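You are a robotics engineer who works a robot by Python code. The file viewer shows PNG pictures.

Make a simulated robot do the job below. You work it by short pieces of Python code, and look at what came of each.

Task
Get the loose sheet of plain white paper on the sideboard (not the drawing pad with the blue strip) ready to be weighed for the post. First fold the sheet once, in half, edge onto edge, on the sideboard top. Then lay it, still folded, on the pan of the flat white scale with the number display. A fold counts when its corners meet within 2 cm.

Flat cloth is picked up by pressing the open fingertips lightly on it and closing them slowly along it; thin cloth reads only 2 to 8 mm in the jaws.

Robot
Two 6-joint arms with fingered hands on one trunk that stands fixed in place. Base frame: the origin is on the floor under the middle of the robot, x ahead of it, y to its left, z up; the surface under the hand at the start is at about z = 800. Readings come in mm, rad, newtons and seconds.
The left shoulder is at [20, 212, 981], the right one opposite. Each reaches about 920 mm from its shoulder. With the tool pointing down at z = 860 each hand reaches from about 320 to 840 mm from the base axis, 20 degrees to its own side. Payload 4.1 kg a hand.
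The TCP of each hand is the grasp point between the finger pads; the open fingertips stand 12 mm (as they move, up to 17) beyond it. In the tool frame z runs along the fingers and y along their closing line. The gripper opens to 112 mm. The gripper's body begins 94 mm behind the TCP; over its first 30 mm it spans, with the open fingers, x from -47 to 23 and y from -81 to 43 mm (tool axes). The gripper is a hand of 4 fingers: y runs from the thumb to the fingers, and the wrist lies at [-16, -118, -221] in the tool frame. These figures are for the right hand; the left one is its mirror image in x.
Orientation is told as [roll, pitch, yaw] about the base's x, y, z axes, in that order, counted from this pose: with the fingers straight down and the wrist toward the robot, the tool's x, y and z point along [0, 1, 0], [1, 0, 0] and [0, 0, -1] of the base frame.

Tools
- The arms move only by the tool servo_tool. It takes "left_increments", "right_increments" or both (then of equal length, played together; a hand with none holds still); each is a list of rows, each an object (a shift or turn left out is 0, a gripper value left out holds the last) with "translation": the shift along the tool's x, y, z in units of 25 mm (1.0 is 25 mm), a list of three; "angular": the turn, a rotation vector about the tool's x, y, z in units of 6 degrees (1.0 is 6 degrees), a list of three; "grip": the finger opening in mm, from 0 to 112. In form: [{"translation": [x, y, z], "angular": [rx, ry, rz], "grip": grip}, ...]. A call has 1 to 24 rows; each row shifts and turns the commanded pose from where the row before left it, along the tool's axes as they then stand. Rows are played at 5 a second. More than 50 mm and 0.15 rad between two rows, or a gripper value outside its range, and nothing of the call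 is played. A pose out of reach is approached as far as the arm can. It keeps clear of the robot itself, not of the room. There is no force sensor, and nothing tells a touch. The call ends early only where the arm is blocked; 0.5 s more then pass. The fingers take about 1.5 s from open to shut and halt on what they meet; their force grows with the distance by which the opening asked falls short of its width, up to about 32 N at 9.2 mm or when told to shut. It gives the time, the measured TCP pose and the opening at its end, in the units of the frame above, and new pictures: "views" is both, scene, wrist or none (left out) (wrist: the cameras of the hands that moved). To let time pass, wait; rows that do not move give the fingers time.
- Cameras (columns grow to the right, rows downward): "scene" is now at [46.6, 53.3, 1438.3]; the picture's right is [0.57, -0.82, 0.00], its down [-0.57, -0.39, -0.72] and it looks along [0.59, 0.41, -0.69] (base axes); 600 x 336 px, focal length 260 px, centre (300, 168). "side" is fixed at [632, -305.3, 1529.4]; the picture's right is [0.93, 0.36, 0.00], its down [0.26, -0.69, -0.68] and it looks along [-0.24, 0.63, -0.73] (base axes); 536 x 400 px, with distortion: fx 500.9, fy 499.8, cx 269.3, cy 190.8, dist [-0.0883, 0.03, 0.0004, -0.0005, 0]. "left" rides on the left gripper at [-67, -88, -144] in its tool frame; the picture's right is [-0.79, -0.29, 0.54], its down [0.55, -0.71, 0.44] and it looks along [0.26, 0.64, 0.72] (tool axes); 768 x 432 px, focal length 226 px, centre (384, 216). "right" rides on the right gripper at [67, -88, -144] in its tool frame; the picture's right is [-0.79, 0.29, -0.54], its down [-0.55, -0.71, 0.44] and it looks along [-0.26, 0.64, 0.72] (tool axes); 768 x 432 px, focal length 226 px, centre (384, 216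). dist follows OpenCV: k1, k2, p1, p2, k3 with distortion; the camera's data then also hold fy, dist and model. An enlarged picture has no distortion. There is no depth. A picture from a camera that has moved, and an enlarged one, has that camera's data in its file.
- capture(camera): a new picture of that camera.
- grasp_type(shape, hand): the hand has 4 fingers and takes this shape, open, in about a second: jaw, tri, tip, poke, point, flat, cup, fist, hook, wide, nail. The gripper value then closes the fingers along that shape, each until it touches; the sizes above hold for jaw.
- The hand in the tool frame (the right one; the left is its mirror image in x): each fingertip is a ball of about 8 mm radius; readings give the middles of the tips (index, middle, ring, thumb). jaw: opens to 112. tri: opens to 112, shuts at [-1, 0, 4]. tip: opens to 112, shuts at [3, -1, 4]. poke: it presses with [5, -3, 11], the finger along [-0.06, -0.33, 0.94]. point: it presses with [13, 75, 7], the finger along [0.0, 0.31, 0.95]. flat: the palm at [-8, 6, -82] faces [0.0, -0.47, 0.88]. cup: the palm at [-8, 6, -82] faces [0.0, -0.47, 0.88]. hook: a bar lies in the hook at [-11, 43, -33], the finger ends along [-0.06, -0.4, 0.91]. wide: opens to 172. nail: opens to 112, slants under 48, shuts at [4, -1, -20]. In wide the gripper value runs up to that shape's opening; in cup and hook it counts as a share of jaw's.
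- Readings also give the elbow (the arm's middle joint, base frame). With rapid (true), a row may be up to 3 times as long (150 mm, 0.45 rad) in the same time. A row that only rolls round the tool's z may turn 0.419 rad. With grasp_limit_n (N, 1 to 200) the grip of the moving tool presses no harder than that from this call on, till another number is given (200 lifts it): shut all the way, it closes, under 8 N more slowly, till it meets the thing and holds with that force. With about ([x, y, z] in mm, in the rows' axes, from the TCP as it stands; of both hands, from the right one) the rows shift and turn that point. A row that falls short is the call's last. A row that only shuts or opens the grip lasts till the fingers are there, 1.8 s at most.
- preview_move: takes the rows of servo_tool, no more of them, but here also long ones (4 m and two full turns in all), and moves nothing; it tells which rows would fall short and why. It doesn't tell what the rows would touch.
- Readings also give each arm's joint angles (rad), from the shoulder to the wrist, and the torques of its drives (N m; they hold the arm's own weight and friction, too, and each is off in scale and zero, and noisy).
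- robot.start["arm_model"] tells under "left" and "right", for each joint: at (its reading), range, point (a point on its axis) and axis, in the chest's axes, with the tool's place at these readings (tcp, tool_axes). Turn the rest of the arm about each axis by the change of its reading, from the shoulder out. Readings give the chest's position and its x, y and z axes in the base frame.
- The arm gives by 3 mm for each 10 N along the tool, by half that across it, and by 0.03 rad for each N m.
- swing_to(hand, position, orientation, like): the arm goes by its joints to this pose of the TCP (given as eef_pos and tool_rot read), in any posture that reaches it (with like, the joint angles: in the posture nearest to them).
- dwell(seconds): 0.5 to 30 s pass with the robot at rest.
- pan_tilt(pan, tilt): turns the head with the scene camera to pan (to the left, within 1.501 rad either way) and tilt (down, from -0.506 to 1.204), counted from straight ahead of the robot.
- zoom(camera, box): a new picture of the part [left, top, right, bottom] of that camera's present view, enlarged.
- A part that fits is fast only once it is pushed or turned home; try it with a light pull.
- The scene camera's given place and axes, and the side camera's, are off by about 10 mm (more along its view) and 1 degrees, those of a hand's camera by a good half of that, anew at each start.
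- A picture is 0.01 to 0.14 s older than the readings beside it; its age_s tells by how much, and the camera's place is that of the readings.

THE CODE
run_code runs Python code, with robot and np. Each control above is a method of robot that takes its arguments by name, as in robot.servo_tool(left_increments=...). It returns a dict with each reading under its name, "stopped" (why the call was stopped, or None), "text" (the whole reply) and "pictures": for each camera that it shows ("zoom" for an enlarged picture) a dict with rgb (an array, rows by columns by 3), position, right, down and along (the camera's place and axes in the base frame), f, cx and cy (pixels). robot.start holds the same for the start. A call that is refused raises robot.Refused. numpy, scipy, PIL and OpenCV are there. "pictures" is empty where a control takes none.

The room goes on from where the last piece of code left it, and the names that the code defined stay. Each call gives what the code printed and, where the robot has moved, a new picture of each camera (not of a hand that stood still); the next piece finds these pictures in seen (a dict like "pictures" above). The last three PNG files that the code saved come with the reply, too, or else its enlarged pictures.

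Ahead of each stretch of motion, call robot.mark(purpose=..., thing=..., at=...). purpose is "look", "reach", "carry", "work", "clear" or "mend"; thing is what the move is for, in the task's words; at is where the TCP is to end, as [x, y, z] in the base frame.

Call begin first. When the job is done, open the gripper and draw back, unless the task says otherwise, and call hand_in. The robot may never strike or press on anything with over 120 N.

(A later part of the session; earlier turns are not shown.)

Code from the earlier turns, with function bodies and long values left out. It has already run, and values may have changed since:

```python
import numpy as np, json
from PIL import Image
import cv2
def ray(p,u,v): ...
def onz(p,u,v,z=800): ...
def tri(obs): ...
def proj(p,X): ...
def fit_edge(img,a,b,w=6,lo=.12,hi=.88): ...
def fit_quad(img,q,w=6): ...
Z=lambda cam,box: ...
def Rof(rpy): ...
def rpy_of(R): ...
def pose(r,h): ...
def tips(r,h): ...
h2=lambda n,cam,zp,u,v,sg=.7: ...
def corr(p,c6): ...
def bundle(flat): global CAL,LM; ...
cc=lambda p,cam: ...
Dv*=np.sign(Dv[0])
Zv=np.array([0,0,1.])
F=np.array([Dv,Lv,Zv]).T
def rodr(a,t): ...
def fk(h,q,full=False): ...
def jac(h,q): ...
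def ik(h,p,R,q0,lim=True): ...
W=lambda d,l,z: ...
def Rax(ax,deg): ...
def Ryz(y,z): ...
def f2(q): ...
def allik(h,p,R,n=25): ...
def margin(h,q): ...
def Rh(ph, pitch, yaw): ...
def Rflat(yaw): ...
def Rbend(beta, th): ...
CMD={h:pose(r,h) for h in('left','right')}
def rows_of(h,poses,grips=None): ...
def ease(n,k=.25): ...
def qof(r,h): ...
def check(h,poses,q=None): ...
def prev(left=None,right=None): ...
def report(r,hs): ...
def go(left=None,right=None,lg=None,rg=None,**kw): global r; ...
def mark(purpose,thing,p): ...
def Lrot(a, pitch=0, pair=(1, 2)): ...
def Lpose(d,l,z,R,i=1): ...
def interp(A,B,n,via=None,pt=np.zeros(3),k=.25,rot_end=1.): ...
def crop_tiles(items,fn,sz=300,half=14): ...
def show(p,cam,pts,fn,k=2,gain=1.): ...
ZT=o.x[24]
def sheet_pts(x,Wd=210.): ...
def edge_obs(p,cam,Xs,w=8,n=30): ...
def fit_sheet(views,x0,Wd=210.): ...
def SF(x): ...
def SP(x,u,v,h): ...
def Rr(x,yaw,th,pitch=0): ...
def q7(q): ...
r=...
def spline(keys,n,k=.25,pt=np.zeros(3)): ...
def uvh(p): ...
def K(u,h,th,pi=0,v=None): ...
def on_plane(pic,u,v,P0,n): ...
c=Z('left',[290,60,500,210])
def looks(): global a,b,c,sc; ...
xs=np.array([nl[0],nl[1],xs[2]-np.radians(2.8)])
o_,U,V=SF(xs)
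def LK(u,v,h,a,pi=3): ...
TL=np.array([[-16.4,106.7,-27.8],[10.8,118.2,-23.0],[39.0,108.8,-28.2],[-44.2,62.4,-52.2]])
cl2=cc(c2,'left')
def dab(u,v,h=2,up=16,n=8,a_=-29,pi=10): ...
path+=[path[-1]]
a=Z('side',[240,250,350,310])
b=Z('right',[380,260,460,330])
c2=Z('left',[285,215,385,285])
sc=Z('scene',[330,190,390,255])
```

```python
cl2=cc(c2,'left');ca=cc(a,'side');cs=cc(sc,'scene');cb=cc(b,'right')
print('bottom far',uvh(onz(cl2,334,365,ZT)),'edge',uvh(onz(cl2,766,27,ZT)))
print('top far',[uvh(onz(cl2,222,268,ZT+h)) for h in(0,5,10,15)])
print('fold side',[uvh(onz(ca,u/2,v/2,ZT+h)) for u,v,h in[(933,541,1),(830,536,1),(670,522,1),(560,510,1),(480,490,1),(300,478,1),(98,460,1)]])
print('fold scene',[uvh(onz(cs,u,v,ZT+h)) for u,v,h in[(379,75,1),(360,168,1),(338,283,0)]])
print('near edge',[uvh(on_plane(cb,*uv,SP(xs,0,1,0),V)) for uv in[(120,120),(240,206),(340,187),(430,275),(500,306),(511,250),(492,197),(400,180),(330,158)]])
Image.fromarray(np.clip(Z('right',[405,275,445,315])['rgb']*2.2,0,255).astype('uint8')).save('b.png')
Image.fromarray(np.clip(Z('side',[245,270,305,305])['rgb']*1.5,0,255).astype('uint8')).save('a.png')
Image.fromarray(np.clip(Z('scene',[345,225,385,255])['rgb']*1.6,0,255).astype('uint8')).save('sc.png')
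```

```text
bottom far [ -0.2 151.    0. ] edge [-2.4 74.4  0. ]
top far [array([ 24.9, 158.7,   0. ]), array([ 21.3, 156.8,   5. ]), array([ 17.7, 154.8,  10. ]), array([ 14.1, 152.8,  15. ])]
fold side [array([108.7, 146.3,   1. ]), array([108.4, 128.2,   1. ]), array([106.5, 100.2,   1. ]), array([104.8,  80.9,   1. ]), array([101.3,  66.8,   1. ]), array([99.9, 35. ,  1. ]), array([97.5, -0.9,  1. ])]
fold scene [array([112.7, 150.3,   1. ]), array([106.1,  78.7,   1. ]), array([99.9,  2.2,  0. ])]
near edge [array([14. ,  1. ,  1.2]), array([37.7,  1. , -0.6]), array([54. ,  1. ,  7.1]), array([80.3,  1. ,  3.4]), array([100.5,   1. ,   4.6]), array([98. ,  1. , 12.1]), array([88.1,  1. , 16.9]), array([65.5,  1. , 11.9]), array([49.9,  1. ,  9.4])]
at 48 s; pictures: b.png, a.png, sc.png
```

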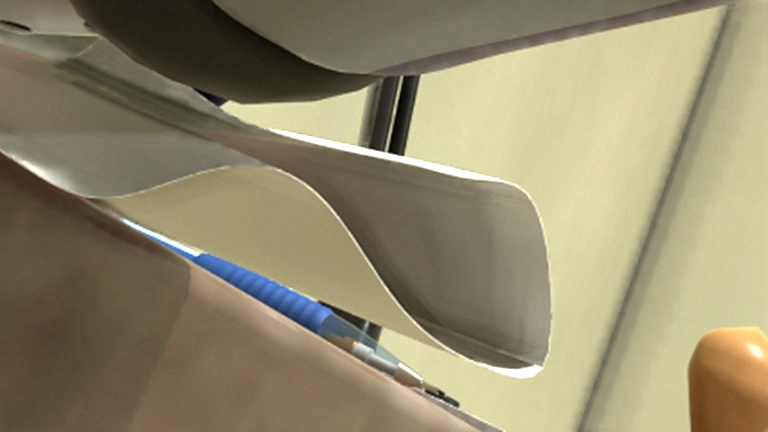

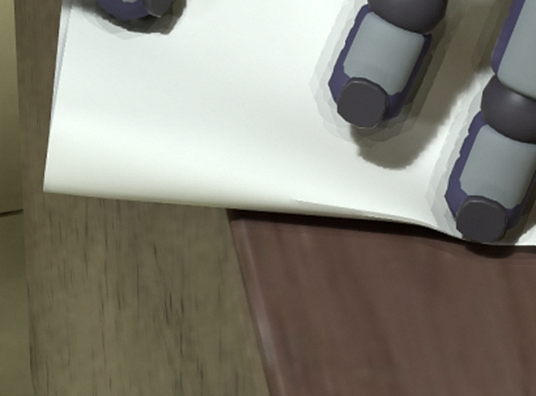

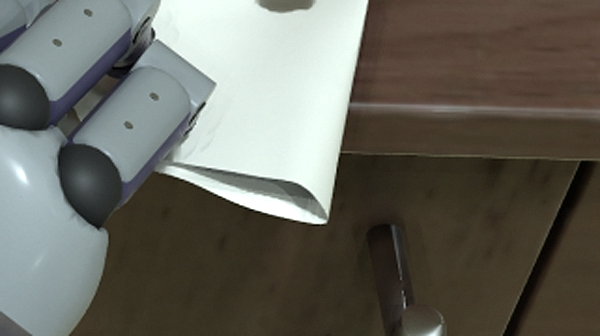

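```python
pR,RR=CMD['right']
back=-(.35*U+.94*V)
path=[(pR+Zv*3,RR),(pR+Zv*7,RR),(pR+Zv*11,RR),(pR+Zv*12,RR)]+interp((pR+Zv*12,RR),(pR+Zv*10+back*52,Rax(-U,3)@RR),6)
check('right',path);prev(right=path)
mark('clear','sheet of paper: let go of the corner',path[-1][0])
go(right=path,rg=[None,None,8,14,14,14,14,16,20,24])
a=Z('side',[225,215,365,315]);b=Z('right',[290,210,450,320]);c2=Z('left',[280,140,480,290]);sc=Z('scene',[320,185,395,255])
Image.fromarray(np.vstack([b['rgb'],np.clip(c2['rgb']*1.3,0,255).astype('uint8')])).save('bc.png');Image.fromarray(a['rgb']).resize((1072,792),Image.LANCZOS).save('a.png');Image.fromarray(sc['rgb']).save('sc.png')
```

```text
right end [-1.24  1.50  1.69  1.26 -1.80 -0.27] min [-1.24  1.50  1.60  1.11 -1.83 -0.31] max [-1.11  1.55  1.69  1.26 -1.80 -0.27] margin 0.18 step 0.03
right hand would fall short: row 7, 8, 9, 10 (row 7: the arm would meet the robot's body; short by 11.0 mm and 0.017 rad; no clear posture reaches the last pose from here; it does with the tool turned by [0.192, 0.349, 0.349] rad about the base axes)
right fingertips at the last pose, as now bent (base frame): [[406.0, 183.0, 827.0], [405.0, 165.0, 824.0], [396.0, 149.0, 823.0], [400.0, 176.0, 817.0]]
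t 50.5 stopped None
right tcp [461.  -88.1 827. ] err [ 29.9 -21.1   3.1] rot err deg [-0.7 -2.1  0.1] grip 14.0
  tips [[472.8, -89.0, 838.1], [462.1, -102.5, 838.4], [447.2, -116.1, 839.2], [458.7, -85.5, 811.5]] 
  tool [[6.9, 13.9, 4.7], [-10.3, 14.8, 3.9], [-30.1, 14.8, -0.2], [-0.1, -15.6, 3.2]] 
  q [-1.15  1.52  1.64  1.16 -1.82 -0.29] tq [-2.88, -21.28, -0.31, -3.01, -0.42, -1.19, -0.04]
at 51 s; pictures: scene, right, side, bc.png, a.png, sc.png
```

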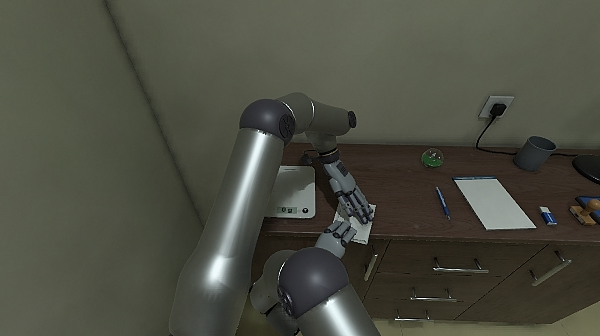

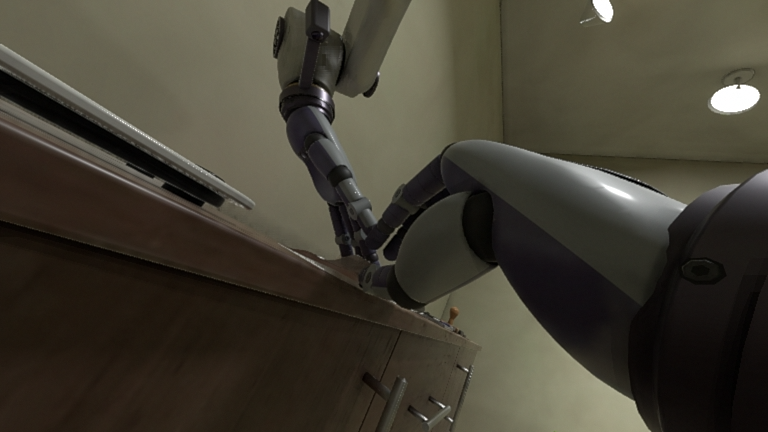

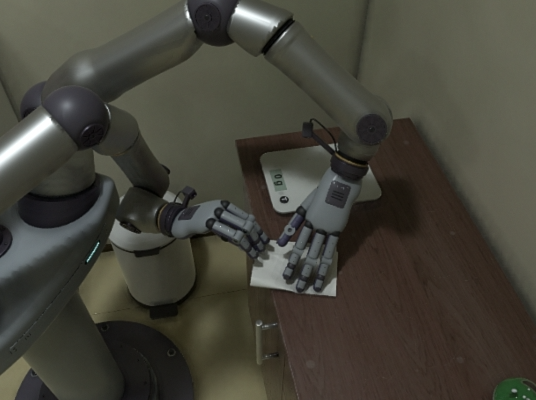

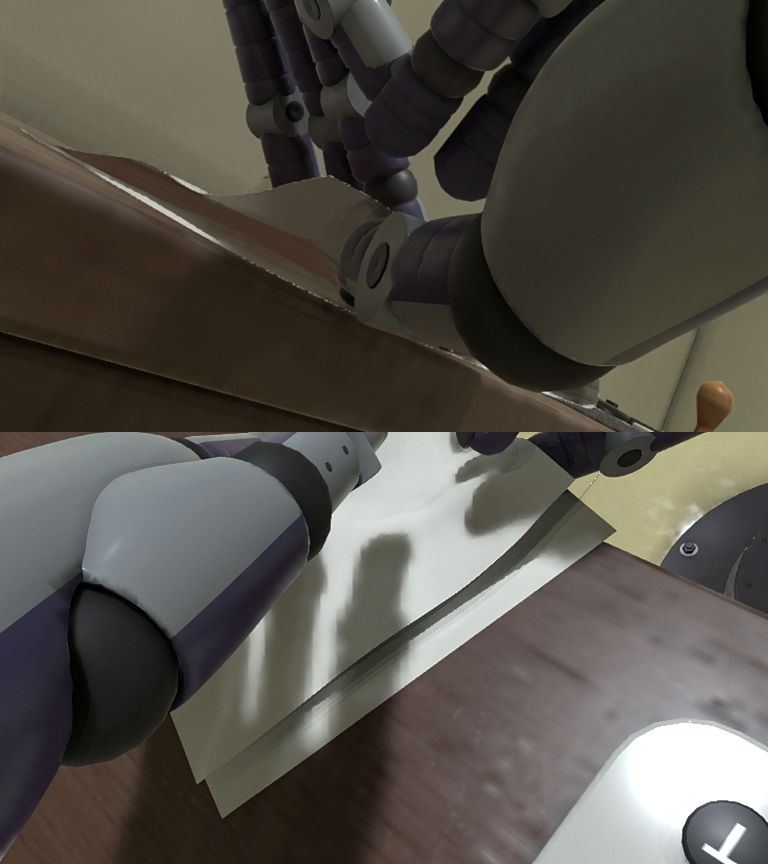

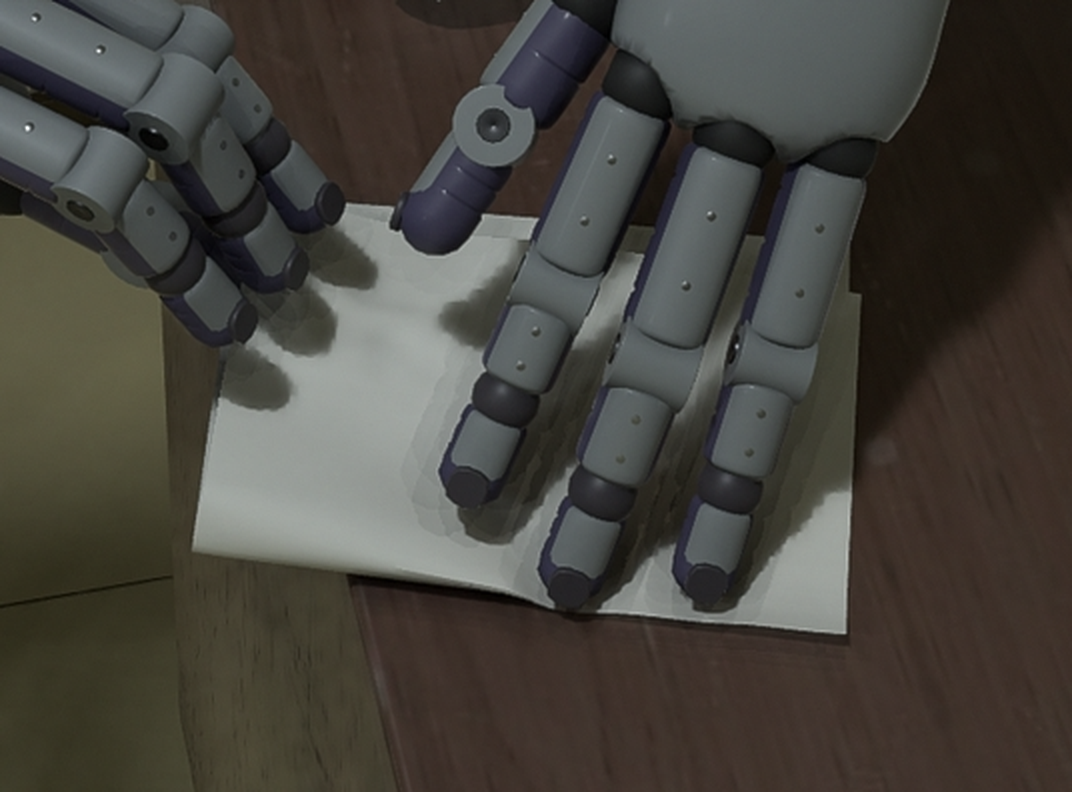

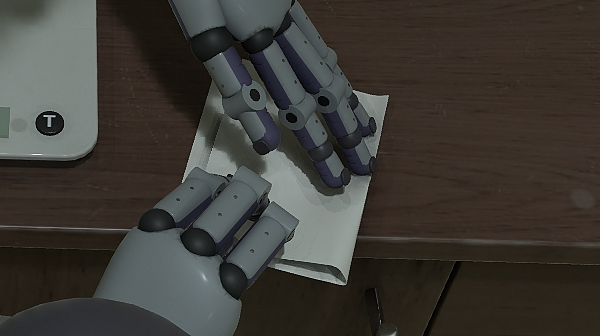

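```python
print(r['text'][:400])
CMD['right']=pose(r,'right')
def Rt(yaw,pitch,roll=0):
    # thumb under; yaw to the left, pitch down along the fingers, roll clockwise
    return F@Rax([0,0,1],yaw)@Rax([0,1,0],pitch)@Rax([1,0,0],roll)@Ryz([0,0,1],[1,0,0])
R=CMD['right'][1];Rf=F.T@R;print('now yaw %.0f pitch %.0f roll %.0f'%(np.degrees(np.arctan2(Rf[1,2],Rf[0,2])),np.degrees(-np.arcsin(Rf[2,2])),np.degrees(np.arctan2(Rf[2,0],Rf[2,1]))))
def ptxt(**kw):
    k={h+'_increments':rows_of(h,v) for h,v in kw.items()};return robot.preview_move(**k)['text'].split('\n')[0][:170]
for yaw,pi,ro in[(-40,24,4),(-30,28,4),(-20,31,3),(-10,33,0)]:
    for d_,l_ in[(425,-95),(415,-140),(452,-150)]:
        P1=(W(d_,l_,822),Rt(yaw,pi,ro));q,e=ik('right',*P1,qof(r,'right'),lim=False);print(yaw,pi,d_,l_,f2(q),ptxt(right=[P1]))
for yaw,pi in[(-10,38),(0,38),(10,38)]:
    P1=(W(585,45,840),Rt(yaw,pi));q,e=ik('right',*P1,qof(r,'right'),lim=False);print('scale',yaw,f2(q),(fk('right',q,True)[2][[2,4]]@F).round().tolist())
```

```text
t: 50.5
left_eef_pos: [506.7, 248.7, 802.6]
left_tool_rot: [-0.225, 0.138, -1.505]
left_grip_width: 0.0
left_shape: flat
left_fingertips: [[-16.4, 106.7, -27.8], [11.0, 117.8, -24.3], [39.5, 109.1, -28.1], [-44.2, 62.4, -52.2]]
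left_joint angles: [0.077, 0.845, 0.0, 1.295, 0.18, 1.169, -1.548]
left_joint torques: [-5.04, -15.42, 0.73, -2.6, -0.82, -0.28, 0.23]
left_elbow: [320.3, 308.7, 1179.4]
ri
now yaw -36 pitch 24 roll 3
-40 24 425 -95 [-1.19  1.53  1.68  1.29 -1.86 -0.23] right hand would fall short: row 1 (row 1: the arm would meet the robot's body; short by 37.0 mm and 0.087 rad; no clear posture reaches the last pose from here; it does 
-40 24 415 -140 [-1.10  1.50  1.81  1.23 -1.90 -0.12] right hand would fall short: row 1 (row 1: the arm would meet the robot's body; short by 70.0 mm and 0.07 rad; no clear posture reaches the last pose from here; it does w
-40 24 452 -150 [-1.03  1.50  1.72  1.14 -1.87 -0.22] every row is in reach
-30 28 425 -95 [-1.18  1.46  1.88  1.15 -1.80 -0.11] right hand would fall short: row 1 (row 1: the arm would meet the robot's body; short by 37.0 mm and 0.122 rad; no clear posture reaches the last pose from here; it does 
-30 28 415 -140 [-1.08  1.45  2.00  1.08 -1.87 -0.02] right hand would fall short: row 1 (row 1: the arm would meet the robot's body; short by 70.0 mm and 0.105 rad; no clear posture reaches the last pose from here; it does 
-30 28 452 -150 [-1.01  1.43  1.91  0.98 -1.83 -0.12] every row is in reach
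-20 31 425 -95 [-1.13  1.41  2.06  0.96 -1.80 -0.03] right hand would fall short: row 1 (row 1: the arm would meet the robot's body; short by 37.0 mm and 0.314 rad; no clear posture reaches the last pose from here; it does 
-20 31 415 -140 [-1.02  1.40  2.17  0.87 -1.90  0.03] right hand would fall short: row 1 (row 1: the arm would meet the robot's body; short by 70.0 mm and 0.314 rad; no clear posture reaches the last pose from here; it does 
-20 31 452 -150 [-0.95  1.38  2.08  0.77 -1.84 -0.08] every row is in reach
-10 33 425 -95 [-1.05  1.38  2.22  0.68 -1.87 -0.04] right hand would fall short: row 1 (row 1: the arm would meet the robot's body; short by 37.0 mm and 0.506 rad; no clear posture reaches the last pose from here; it does 
-10 33 415 -140 [-0.91  1.36  2.33  0.57 -1.98 -0.04] right hand would fall short: row 1 (row 1: the arm would meet the robot's body; short by 70.0 mm and 0.506 rad; another posture of the arm reaches the last pose)
-10 33 452 -150 [-0.84  1.32  2.24  0.47 -1.88 -0.14] every row is in reach
scale -10 [-1.14  1.41  1.40  0.84 -1.20 -0.57] [[201.0, -11.0, 1117.0], [339.0, 72.0, 883.0]]
scale 0 [-1.08  1.37  1.56  0.58 -1.18 -0.42] [[208.0, -34.0, 1130.0], [338.0, 29.0, 883.0]]
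scale 10 [-1.01  1.33  1.67  0.31 -1.18 -0.31] [[218.0, -63.0, 1137.0], [344.0, -14.0, 883.0]]
at 51 s; pictures: scene, side
```

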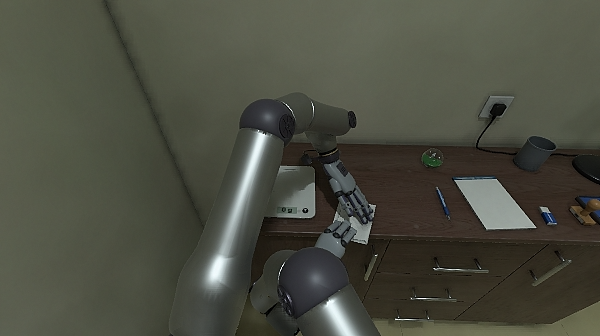

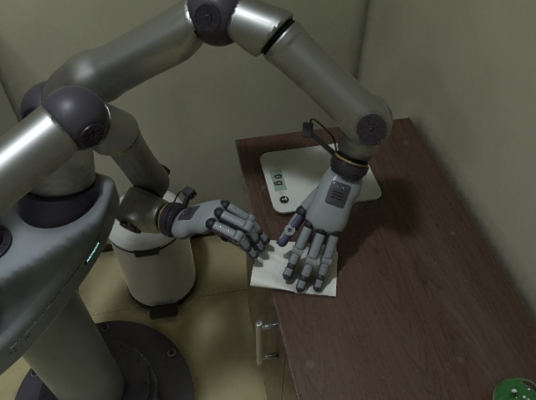

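```python
print([l for l in r['text'].split('\n') if not l.startswith(('left_','right_','chest','head'))])
th=np.array([0,-15.6,3.2]);pR,RR=CMD['right'];t0=pR+RR@th;print(uvh(t0))
for u_,v_,h_ in[(24,-13,12),(45,-13,12),(-14,5,12),(-12,12,14)]:
    for yaw,pi,ro in[(-36,24,3),(-48,24,3),(-58,24,3),(-36,42,3),(-48,40,10),(-40,28,25),(-36,58,3)]:
        R=Rt(yaw,pi,ro);P1=(SP(xs,u_,v_,h_)-R@th,R);q,e=ik('right',*P1,qof(r,'right'),lim=False)
        t=ptxt(right=[P1]);print((u_,v_),(yaw,pi,ro),f2(q),(fk('right',q,True)[2][2]@F).round(),'OK' if t.startswith('every') else t[41:100])
```

```text
['t: 50.5', "right hand out of reach, approached as far as the arm can: row 7 (row 7: the arm would meet the robot's body; short by 9.0 mm and 0.017 rad)", "right joints allow a turn about the tool's z of: [0.0, 0.0]"]
[24.3  6.8 12. ]
(24, -13) (-36, 24, 3) [-1.19  1.51  1.69  1.21 -1.84 -0.25] [ 199.   13. 1086.] : the arm would meet the robot's body; short by 20.0 mm and
(24, -13) (-48, 24, 3) [-1.19  1.55  1.47  1.36 -1.86 -0.43] [ 199.   19. 1072.] : the arm would meet the robot's body; short by 21.0 mm and
(24, -13) (-58, 24, 3) [-1.19  1.60  1.26  1.46 -1.93 -0.58] [ 203.   21. 1053.] : the arm would meet the robot's body; short by 21.0 mm and
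(24, -13) (-36, 42, 3) [-1.17  1.31  1.77  1.29 -1.50 -0.37] [ 184.  -15. 1154.] : the arm would meet the robot's body; short by 16.0 mm and
(24, -13) (-48, 40, 10) [-1.17  1.40  1.49  1.53 -1.63 -0.44] [ 193.   -3. 1124.] : the arm would meet the robot's body; short by 19.0 mm and
(24, -13) (-40, 28, 25) [-1.18  1.51  1.47  1.48 -1.79 -0.11] [ 199.   12. 1087.] : the arm would meet the robot's body; short by 23.0 mm and
(24, -13) (-36, 58, 3) [-1.11  1.16  1.76  1.40 -1.21 -0.58] [ 176.  -58. 1199.] : the arm would meet the robot's body; short by 14.0 mm and
(45, -13) (-36, 24, 3) [-1.15  1.50  1.75  1.18 -1.86 -0.21] [ 206.    1. 1088.] : the arm would meet the robot's body; short by 29.0 mm and
(45, -13) (-48, 24, 3) [-1.16  1.53  1.54  1.35 -1.87 -0.37] [ 205.    8. 1077.] : the arm would meet the robot's body; short by 30.0 mm and
(45, -13) (-58, 24, 3) [-1.15  1.58  1.34  1.45 -1.92 -0.52] [ 209.   10. 1061.] : the arm would meet the robot's body; short by 30.0 mm and
(45, -13) (-36, 42, 3) [-1.14  1.29  1.83  1.25 -1.51 -0.33] [ 189.  -28. 1157.] : the arm would meet the robot's body; short by 28.0 mm and
(45, -13) (-48, 40, 10) [-1.14  1.38  1.56  1.50 -1.63 -0.39] [ 197.  -15. 1131.] : the arm would meet the robot's body; short by 31.0 mm and
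(45, -13) (-40, 28, 25) [-1.15  1.49  1.54  1.46 -1.79 -0.06] [ 205.   -0. 1093.] : the arm would meet the robot's body; short by 35.0 mm and
(45, -13) (-36, 58, 3) [-1.07  1.13  1.82  1.36 -1.21 -0.53] [ 178.  -71. 1204.] : the arm would meet the robot's body; short by 27.0 mm and
(-14, 5) (-36, 24, 3) [-1.22  1.54  1.52  1.20 -1.79 -0.39] [ 194.   25. 1076.] : the arm would meet the robot's body; short by 38.0 mm and
(-14, 5) (-48, 24, 3) [-1.22  1.60  1.28  1.35 -1.84 -0.57] [ 195.   31. 1055.] : the arm would meet the robot's body; short by 38.0 mm and
(-14, 5) (-58, 24, 3) [-1.21  1.67  1.04  1.42 -1.91 -0.74] [ 198.   34. 1029.] : the arm would meet the robot's body; short by 38.0 mm and
(-14, 5) (-36, 42, 3) [-1.19  1.35  1.60  1.32 -1.47 -0.50] [ 184.   -3. 1141.] : the arm would meet the robot's body; short by 37.0 mm and
(-14, 5) (-48, 40, 10) [-1.20  1.46  1.30  1.54 -1.63 -0.58] [ 193.   10. 1104.] : the arm would meet the robot's body; short by 34.0 mm and
(-14, 5) (-40, 28, 25) [-1.21  1.56  1.28  1.47 -1.78 -0.26] [ 196.   24. 1069.] : the arm would meet the robot's body; short by 33.0 mm and
(-14, 5) (-36, 58, 3) [-1.13  1.21  1.59  1.47 -1.20 -0.70] [ 181.  -43. 1183.] : the arm would meet the robot's body; short by 36.0 mm and
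(-12, 12) (-36, 24, 3) [-1.20  1.54  1.51  1.19 -1.78 -0.40] [ 197.   20. 1077.] : the arm would meet the robot's body; short by 37.0 mm and
(-12, 12) (-48, 24, 3) [-1.21  1.60  1.27  1.33 -1.83 -0.58] [ 198.   27. 1055.] : the arm would meet the robot's body; short by 36.0 mm and
(-12, 12) (-58, 24, 3) [-1.20  1.67  1.03  1.41 -1.91 -0.76] [ 201.   31. 1029.] : the arm would meet the robot's body; short by 36.0 mm and
(-12, 12) (-36, 42, 3) [-1.18  1.35  1.58  1.31 -1.46 -0.51] [ 187.   -7. 1141.] : the arm would meet the robot's body; short by 36.0 mm and
(-12, 12) (-48, 40, 10) [-1.18  1.46  1.29  1.53 -1.63 -0.59] [ 196.    7. 1104.] : the arm would meet the robot's body; short by 33.0 mm and
(-12, 12) (-40, 28, 25) [-1.20  1.56  1.27  1.46 -1.78 -0.27] [ 199.   20. 1070.] : the arm would meet the robot's body; short by 31.0 mm and
(-12, 12) (-36, 58, 3) [-1.11  1.21  1.57  1.46 -1.19 -0.71] [ 183.  -47. 1182.] : the arm would meet the robot's body; short by 35.0 mm and
at 51 s; pictures: scene, side
```

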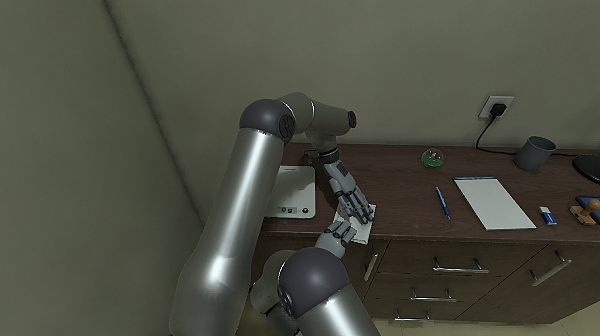

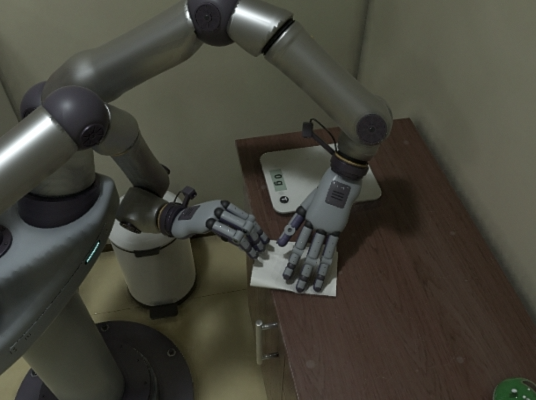

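```python
qn=qof(r,'right');P0=fk('right',qn);off=CMD['right'][0]-P0[0];dR=CMD['right'][1]@P0[1].T
def fkc(q):
    p,R=fk('right',q);return p+off,dR@R
print(fk('right',qn,True)[2])
for j in range(6):
    for sg in(-1,1):
        q=qn.copy();q[j]+=sg*.05;t=ptxt(right=[fkc(q)]);print(j,sg,'OK' if t.startswith('every') else t[41:120])
for q2 in(1.2,1.35,1.5,1.6):
  for q4 in(1.5,1.75,2.0):
    row=[]
    for q1 in(-1.2,-1.15,-1.1,-1.05,-1.0):
        q=qn.copy();q[0]=-.95;qa=q.copy();qa[1]=q2;qa[2]=q4;qb=qa.copy();qb[0]=q1
        t=ptxt(right=[fkc(q),fkc(qa),fkc(qb)]);row.append('OK' if t.startswith('every') else 'x')
    print(q2,q4,row)
```

```text
[[  20.  -156.8  828.7]
 [  20.  -212.1  980.1]
 [ 172.7  113.9 1081.5]
 [ 186.8  174.8 1007.3]
 [ 184.9  178.2  806.4]
 [ 252.8  172.2  822.4]]
0 -1 : the arm would meet the robot's body; short by 26.0 mm and 0.052 rad; no clear
0 1 OK
1 -1 OK
1 1 : the arm would meet the robot's body; short by 26.0 mm and 0.052 rad; no clear
2 -1 OK
2 1 : the arm would meet the robot's body; short by 14.0 mm and 0.052 rad; no clear
3 -1 OK
3 1 : the arm would meet the robot's body; short by 13.0 mm and 0.052 rad; no clear
4 -1 : the arm would meet the robot's body; short by 13.0 mm and 0.052 rad; no clear
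4 1 : the arm would meet the robot's body; short by 11.0 mm and 0.052 rad; no clear
5 -1 OK
5 1 OK
1.2 1.5 ['x', 'x', 'x', 'OK', 'OK']
1.2 1.75 ['x', 'OK', 'OK', 'OK', 'OK']
1.2 2.0 ['OK', 'OK', 'OK', 'OK', 'OK']
1.35 1.5 ['x', 'x', 'OK', 'OK', 'OK']
1.35 1.75 ['OK', 'OK', 'OK', 'OK', 'OK']
1.35 2.0 ['OK', 'OK', 'OK', 'OK', 'OK']
1.5 1.5 ['x', 'OK', 'OK', 'OK', 'OK']
1.5 1.75 ['x', 'x', 'OK', 'OK', 'OK']
1.5 2.0 ['x', 'x', 'x', 'x', 'x']
1.6 1.5 ['x', 'OK', 'OK', 'OK', 'OK']
1.6 1.75 ['x', 'x', 'x', 'OK', 'OK']
1.6 2.0 ['x', 'x', 'x', 'x', 'x']
at 51 s; pictures: scene, side
```

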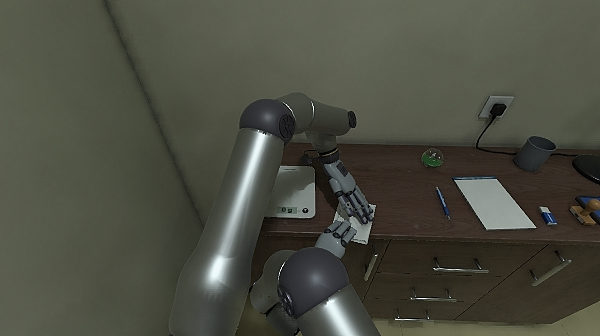

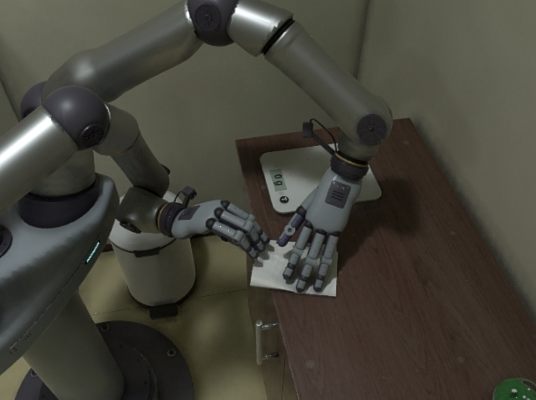

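```python
pL,RL=CMD['left'];L2=(pL+Dv*42+Zv*2.5,RL)
path=interp(CMD['left'],L2,6);check('left',path);t=ptxt(left=path);print(t)
if t.startswith('every'):
    mark('work','sheet of paper: slide the fold fully onto the top',L2[0])
    go(left=path)
    xs=np.array([xs[0]+42,xs[1],xs[2]]);o_,U,V=SF(xs)
def looks2():
    global a,b,c2,sc
    a=Z('side',[240,215,380,315]);b=Z('right',[280,200,460,330]);c2=Z('left',[280,130,480,290]);sc=Z('scene',[315,175,395,245])
    Image.fromarray(np.vstack([b['rgb'],np.clip(c2['rgb']*1.3,0,255).astype('uint8')])).save('bc.png');Image.fromarray(a['rgb']).resize((1072,792),Image.LANCZOS).save('a.png');Image.fromarray(sc['rgb']).resize((1200,672),Image.LANCZOS).save('sc.png')
looks2()
```

```text
left end [ 0.09  0.95  1.04  0.14  1.33 -1.52] min [ 0.07  0.86  1.04  0.14  1.18 -1.52] max [ 0.09  0.95  1.28  0.15  1.33 -1.52] margin 0.68 step 0.06
every row is in reach
t 52.5 stopped None
left tcp [600.6 -64.5 806.5] err [ 0.2 -0.   3.1] rot err deg [-1.2  0.3 -0.2] grip 0.0
  tips [[538.6, -156.0, 821.2], [555.4, -176.5, 807.9], [585.9, -182.3, 808.1], [539.1, -111.2, 857.6]] 
  tool [[-16.4, 106.7, -27.8], [10.2, 118.3, -22.1], [39.2, 108.6, -27.7], [-44.2, 62.4, -52.2]] 
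  q [ 0.10  0.95  1.03  0.15  1.33 -1.54] tq [-5.93, -18.56, 0.74, -3.95, -0.69, -0.43, 0.26]
at 53 s; pictures: scene, left, side, bc.png, a.png, sc.png
```

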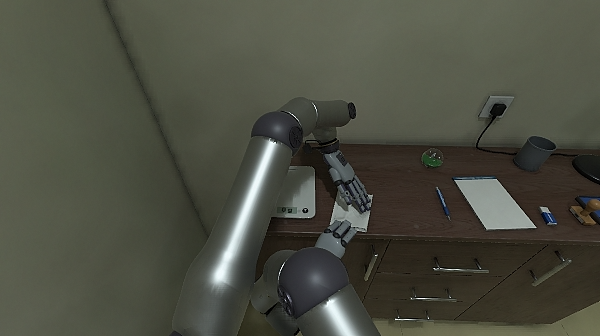

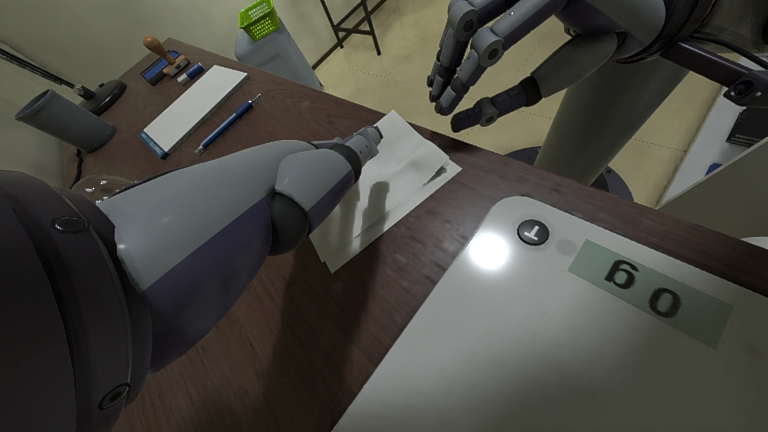

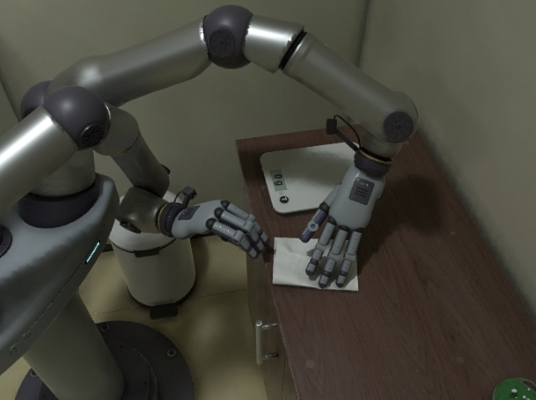

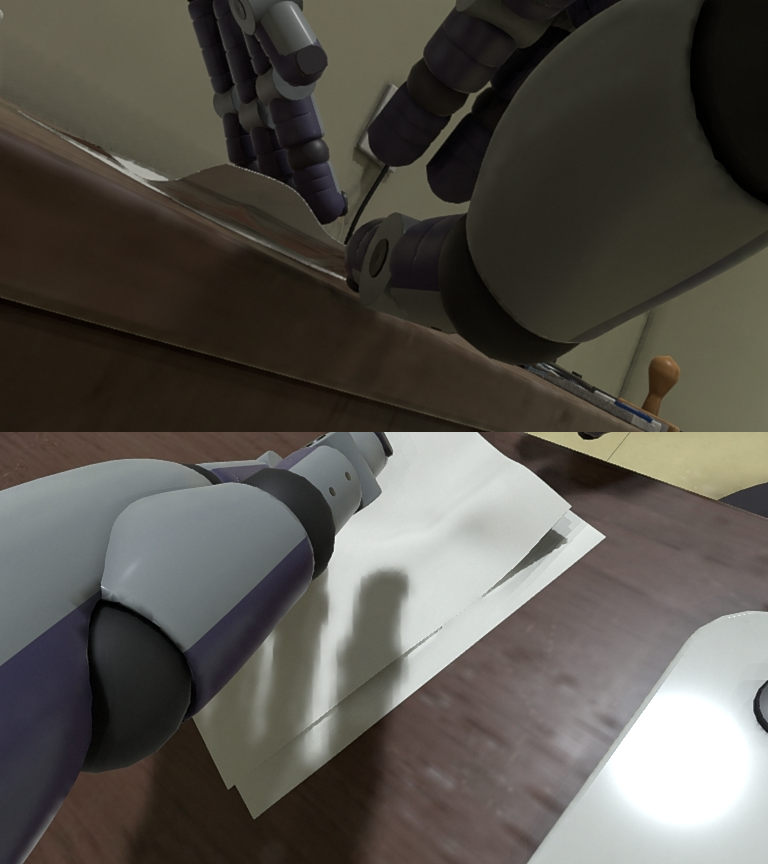

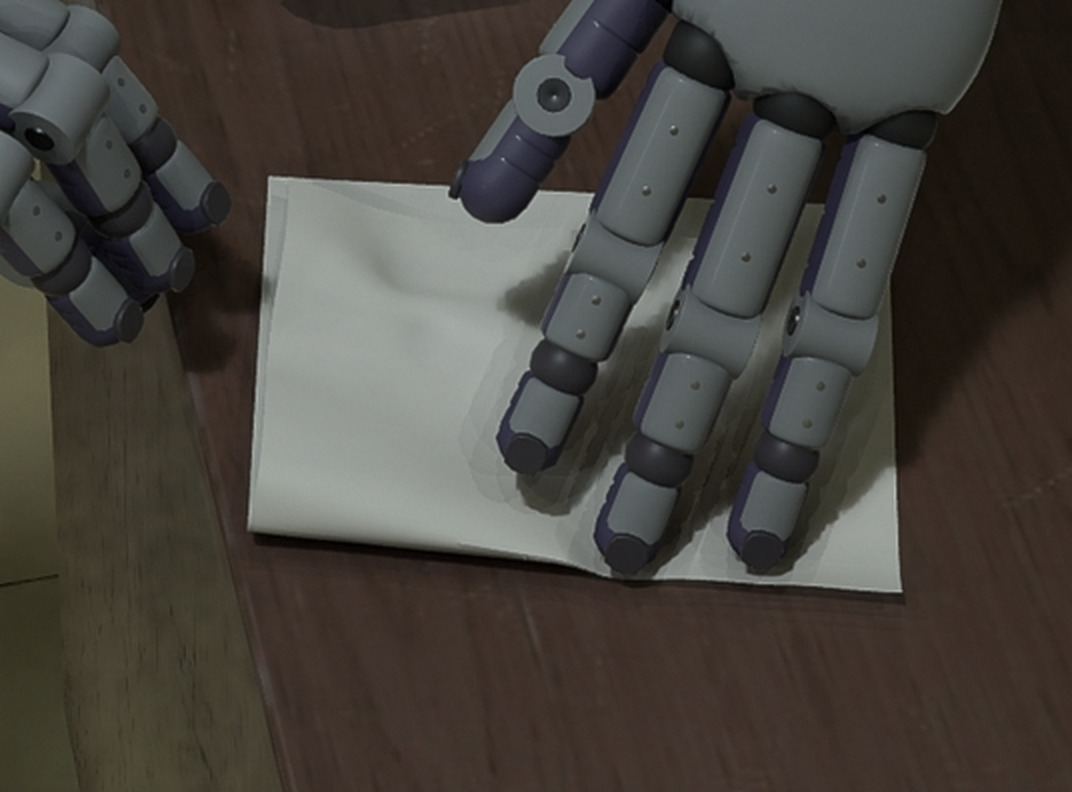

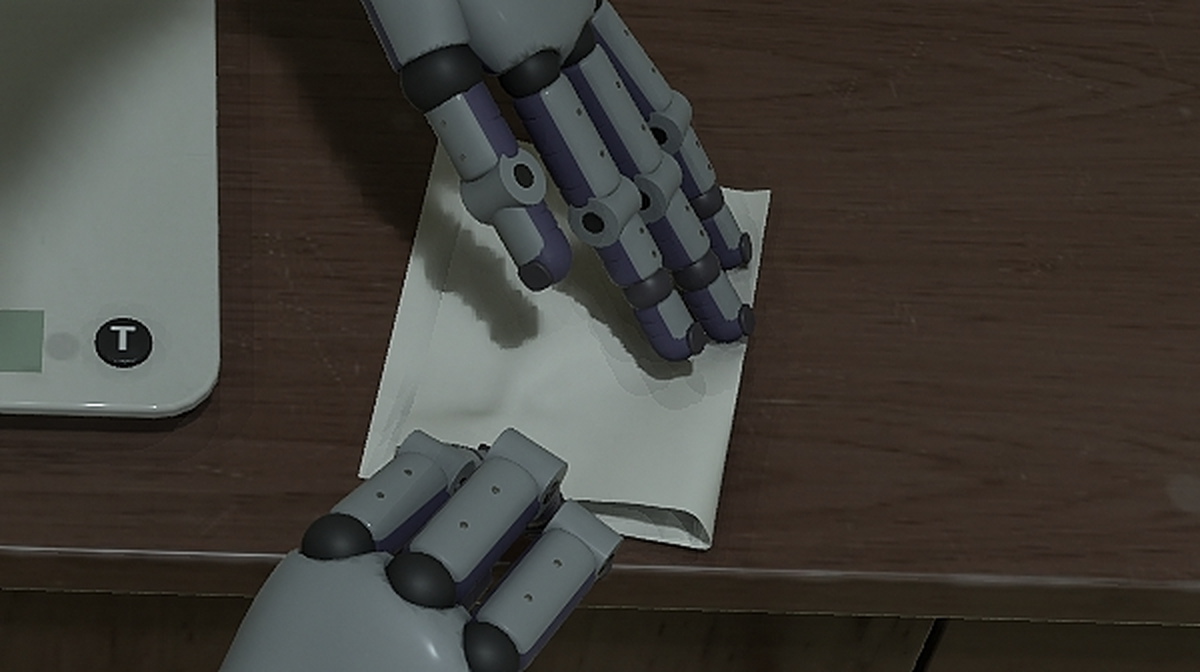

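```python
cl2=cc(c2,'left');ca=cc(a,'side');cs=cc(sc,'scene');cb=cc(b,'right')
T3=lambda obs:(lambda X,e:(uvh(X),e))(*tri(obs))
print('top near',T3([(cl2,571,77),(cb,229,164),(ca,144.5,89)]),T3([(cl2,571,77),(ca,144.5,89)]))
print('bottom near',uvh(onz(cl2,606,105,ZT)),uvh(onz(ca,134.5,88.5,ZT)),uvh(onz(cs,179.5,238,ZT)))
print('bottom far',uvh(onz(cl2,254,387,ZT)),'top far',[uvh(onz(cl2,228,358,ZT+h)) for h in(0,2,4)])
print('fold side',[uvh(onz(ca,u/2,v/2,ZT+h)) for u,v,h in[(902,593,1),(700,582,1),(610,577,1),(460,552,1),(248,531,1)]])
print('fold scene',[uvh(onz(cs,u/2,v/2,ZT+h)) for u,v,h in[(771,190,1),(743,360,1),(710,548,0)]],[uvh(on_plane(cs,u/2,v/2,SP(xs,0,2,0),V)) for u,v in[(710,548),(712,535),(695,513),(620,502)]])
print([uvh(t) for t in tips(r,'left')])
```

```text
top near (array([ 7.7,  3.8, 14.7]), [1.1, 1.1, 0.6]) (array([ 7.2,  3.9, 13.5]), [0.4, 0.4])
bottom near [-1.8 -2.8  0. ] [-3.  -0.5 -0. ] [-1.2 -1.3  0. ]
bottom far [  0.3 146.4   0. ] top far [array([ 15.3, 149.2,   0. ]), array([ 14. , 148.5,   2. ]), array([ 12.7, 147.9,   4. ])]
fold side [array([109.6, 144.3,   1. ]), array([108.3,  99. ,   1. ]), array([107.7,  78.7,   1. ]), array([102.4,  44.9,   1. ]), array([98.6, -3.3,  1. ])]
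fold scene [array([112.3, 148.1,   1. ]), array([108.3,  73.4,   1. ]), array([104. ,   1.4,  -0. ])] [array([104.1,   2. ,  -0.8]), array([103.5,   2. ,   5.8]), array([97. ,  2. , 14.6]), array([75.5,  2. , 11.8])]
[array([84.1, 60. , 21.7]), array([100.2,  80.9,   8.5]), array([ 98.8, 112. ,   8.7]), array([40.4, 50. , 58.1])]
at 53 s; pictures: none, as the robot has not moved
```

```python
def enh(p,lo=None,hi=None,k=2):
    g=cv2.GaussianBlur(p['rgb'].astype(np.float32).mean(2),(0,0),1.2);m=g>np.percentile(g,45)
    lo=np.percentile(g[m],8) if lo is None else lo;hi=np.percentile(g[m],99.5) if hi is None else hi
    return Image.fromarray((np.clip((g-lo)/(hi-lo),0,1)*255).astype('uint8')).resize((g.shape[1]*k,g.shape[0]*k),Image.BICUBIC)
enh(Z('side',[268,233,340,290]),70,135).save('a.png')
pz=Z('left',[365,100,475,200]);Image.fromarray(np.clip(pz['rgb']*1.4,0,255).astype('uint8')).resize((1536,864),Image.BICUBIC).save('b.png')
pr=Z('right',[290,235,380,290]);Image.fromarray(np.clip(pr['rgb']*2.,0,255).astype('uint8')).resize((1536,864),Image.BICUBIC).save('c.png')
```

```text
at 53 s; pictures: a.png, b.png, c.png
```

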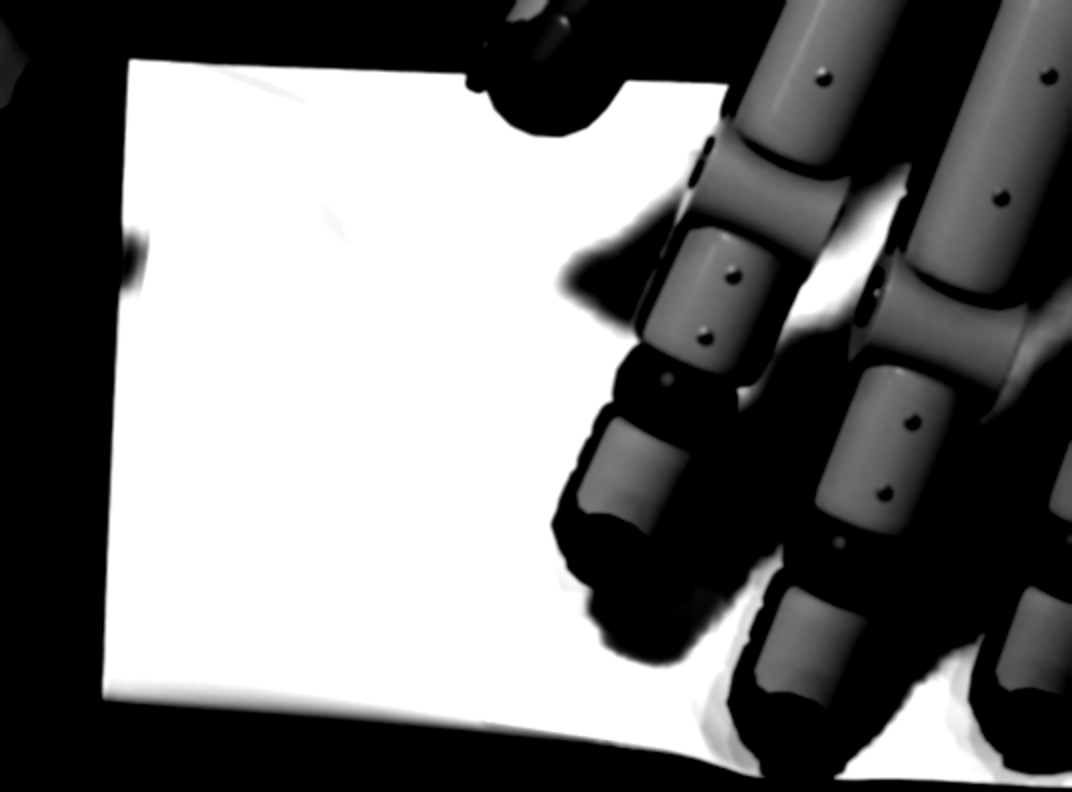

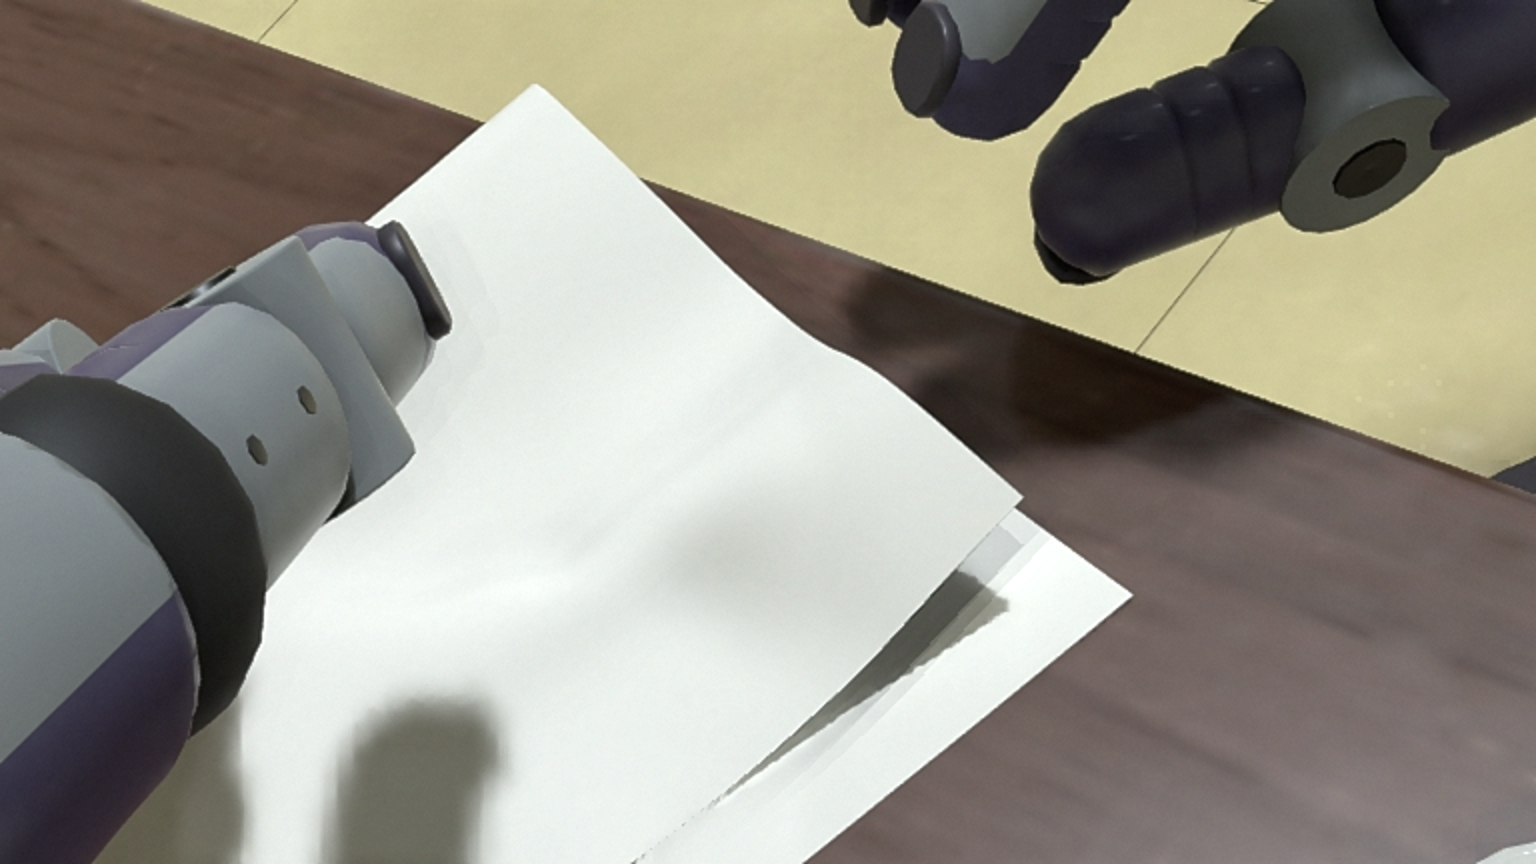

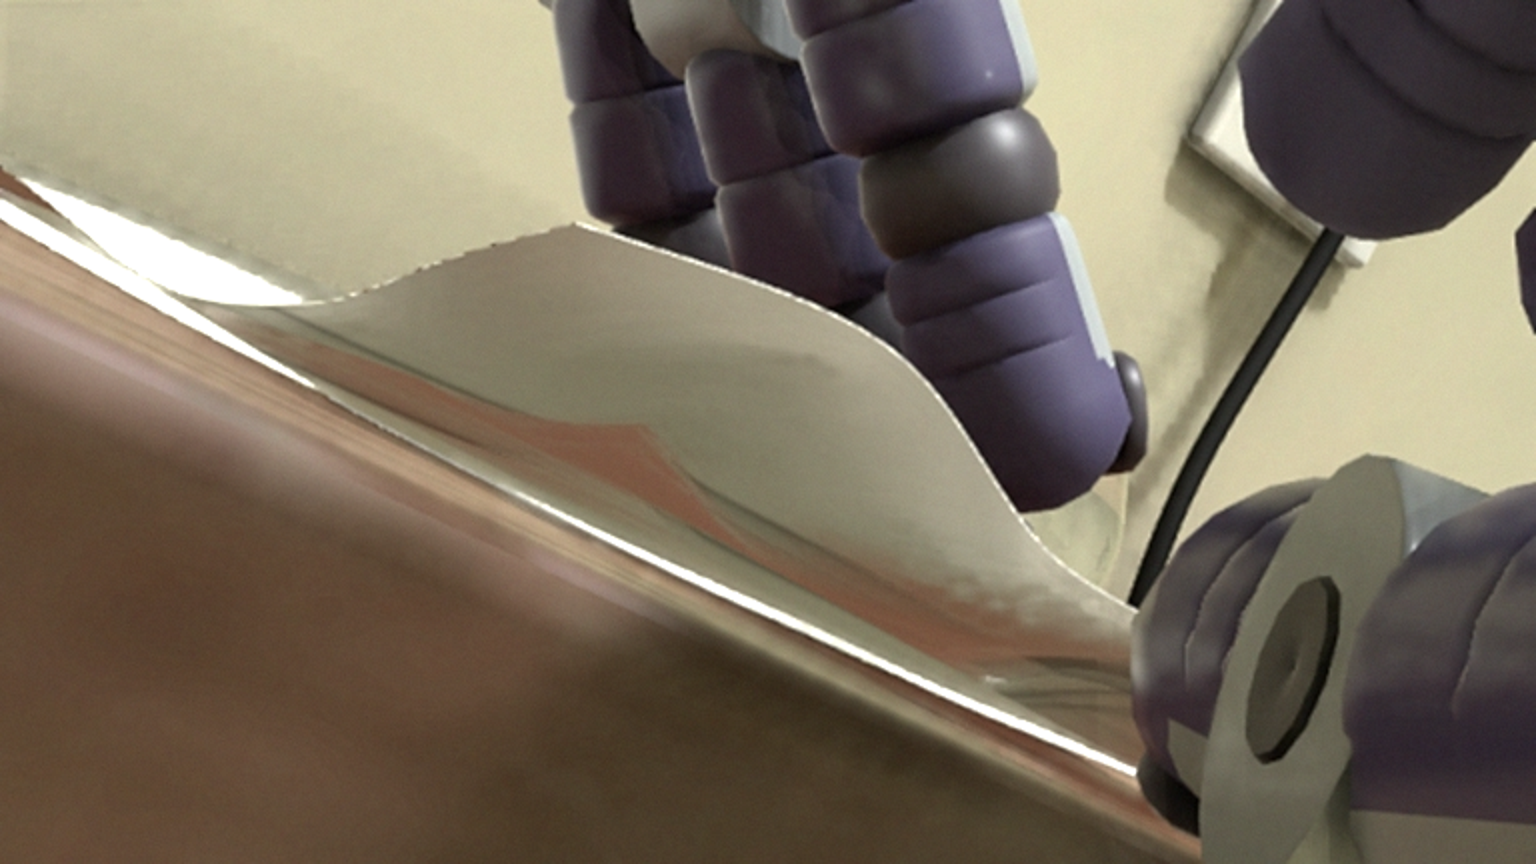

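```python
SB=(W(432,-215,838),Rt(-18,34,3))
pathR=spline([CMD['right'],(W(456,-130,830),Rt(-32,27,3)),(W(444,-180,836),Rt(-24,32,3)),SB],8)
check('right',pathR)
pathL=dab(101,50,h=0,up=25,n=8)
print(np.array([uvh(p+R@TL[1]) for p,R in pathL]))
t=ptxt(left=pathL,right=pathR);print(t)
if t.startswith('every'):
    mark('work','sheet of paper: crease the fold (right hand makes room)',pathL[-1][0])
    go(left=pathL+[pathL[-1]],right=pathR+[pathR[-1]],rg=[14,14,18,24,30,36,40,40,40])
    looks2()
```

```text
right end [-0.77  1.25  2.30  0.57 -1.89 -0.08] min [-1.13  1.25  1.68  0.57 -1.89 -0.27] max [-0.77  1.50  2.30  1.14 -1.81 -0.08] margin 0.12 step 0.11
[[100.5  82.   10.2]
 [100.5  82.   20.6]
 [100.6  76.8  24. ]
 [100.8  64.1  25. ]
 [101.   51.7  23.1]
 [101.   50.   18.3]
 [101.   50.    6.9]
 [101.   50.    0. ]]
every row is in reach
t 55.0 stopped None
left tcp [568.8 -58.6 803. ] err [-0.4 -1.   3.1] rot err deg [-1.6  0.  -0. ] grip 0.0
  tips [[507.1, -150.2, 818.0], [524.7, -173.0, 807.7], [553.9, -179.8, 808.5], [507.2, -105.1, 854.1]] 
  tool [[-16.4, 106.7, -27.8], [11.3, 119.5, -25.4], [39.5, 111.4, -31.4], [-44.2, 62.4, -52.2]] 
  q [ 0.09  0.86  1.26  0.17  1.19 -1.55] tq [-5.02, -16.04, 0.8, -3.56, -1.14, -0.04, 0.22]
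right tcp [ 428.4 -215.   836.1] err [-3.6  0.  -1.9] rot err deg [ 0.4  0.2 -0. ] grip 38.6
  tips [[448.0, -213.9, 856.0], [441.6, -232.8, 855.4], [431.8, -250.5, 858.1], [416.0, -208.7, 810.2]] 
  tool [[8.6, 26.3, 3.9], [-11.4, 26.8, 4.0], [-31.2, 28.0, -0.8], [0.4, -29.2, 3.3]] 
  q [-0.77  1.25  2.31  0.58 -1.90 -0.07] tq [-4.93, -17.12, 0.32, -0.55, 0.21, -1.49, 0.07]
at 55 s; pictures: scene, right, left, side, bc.png, a.png, sc.png
```

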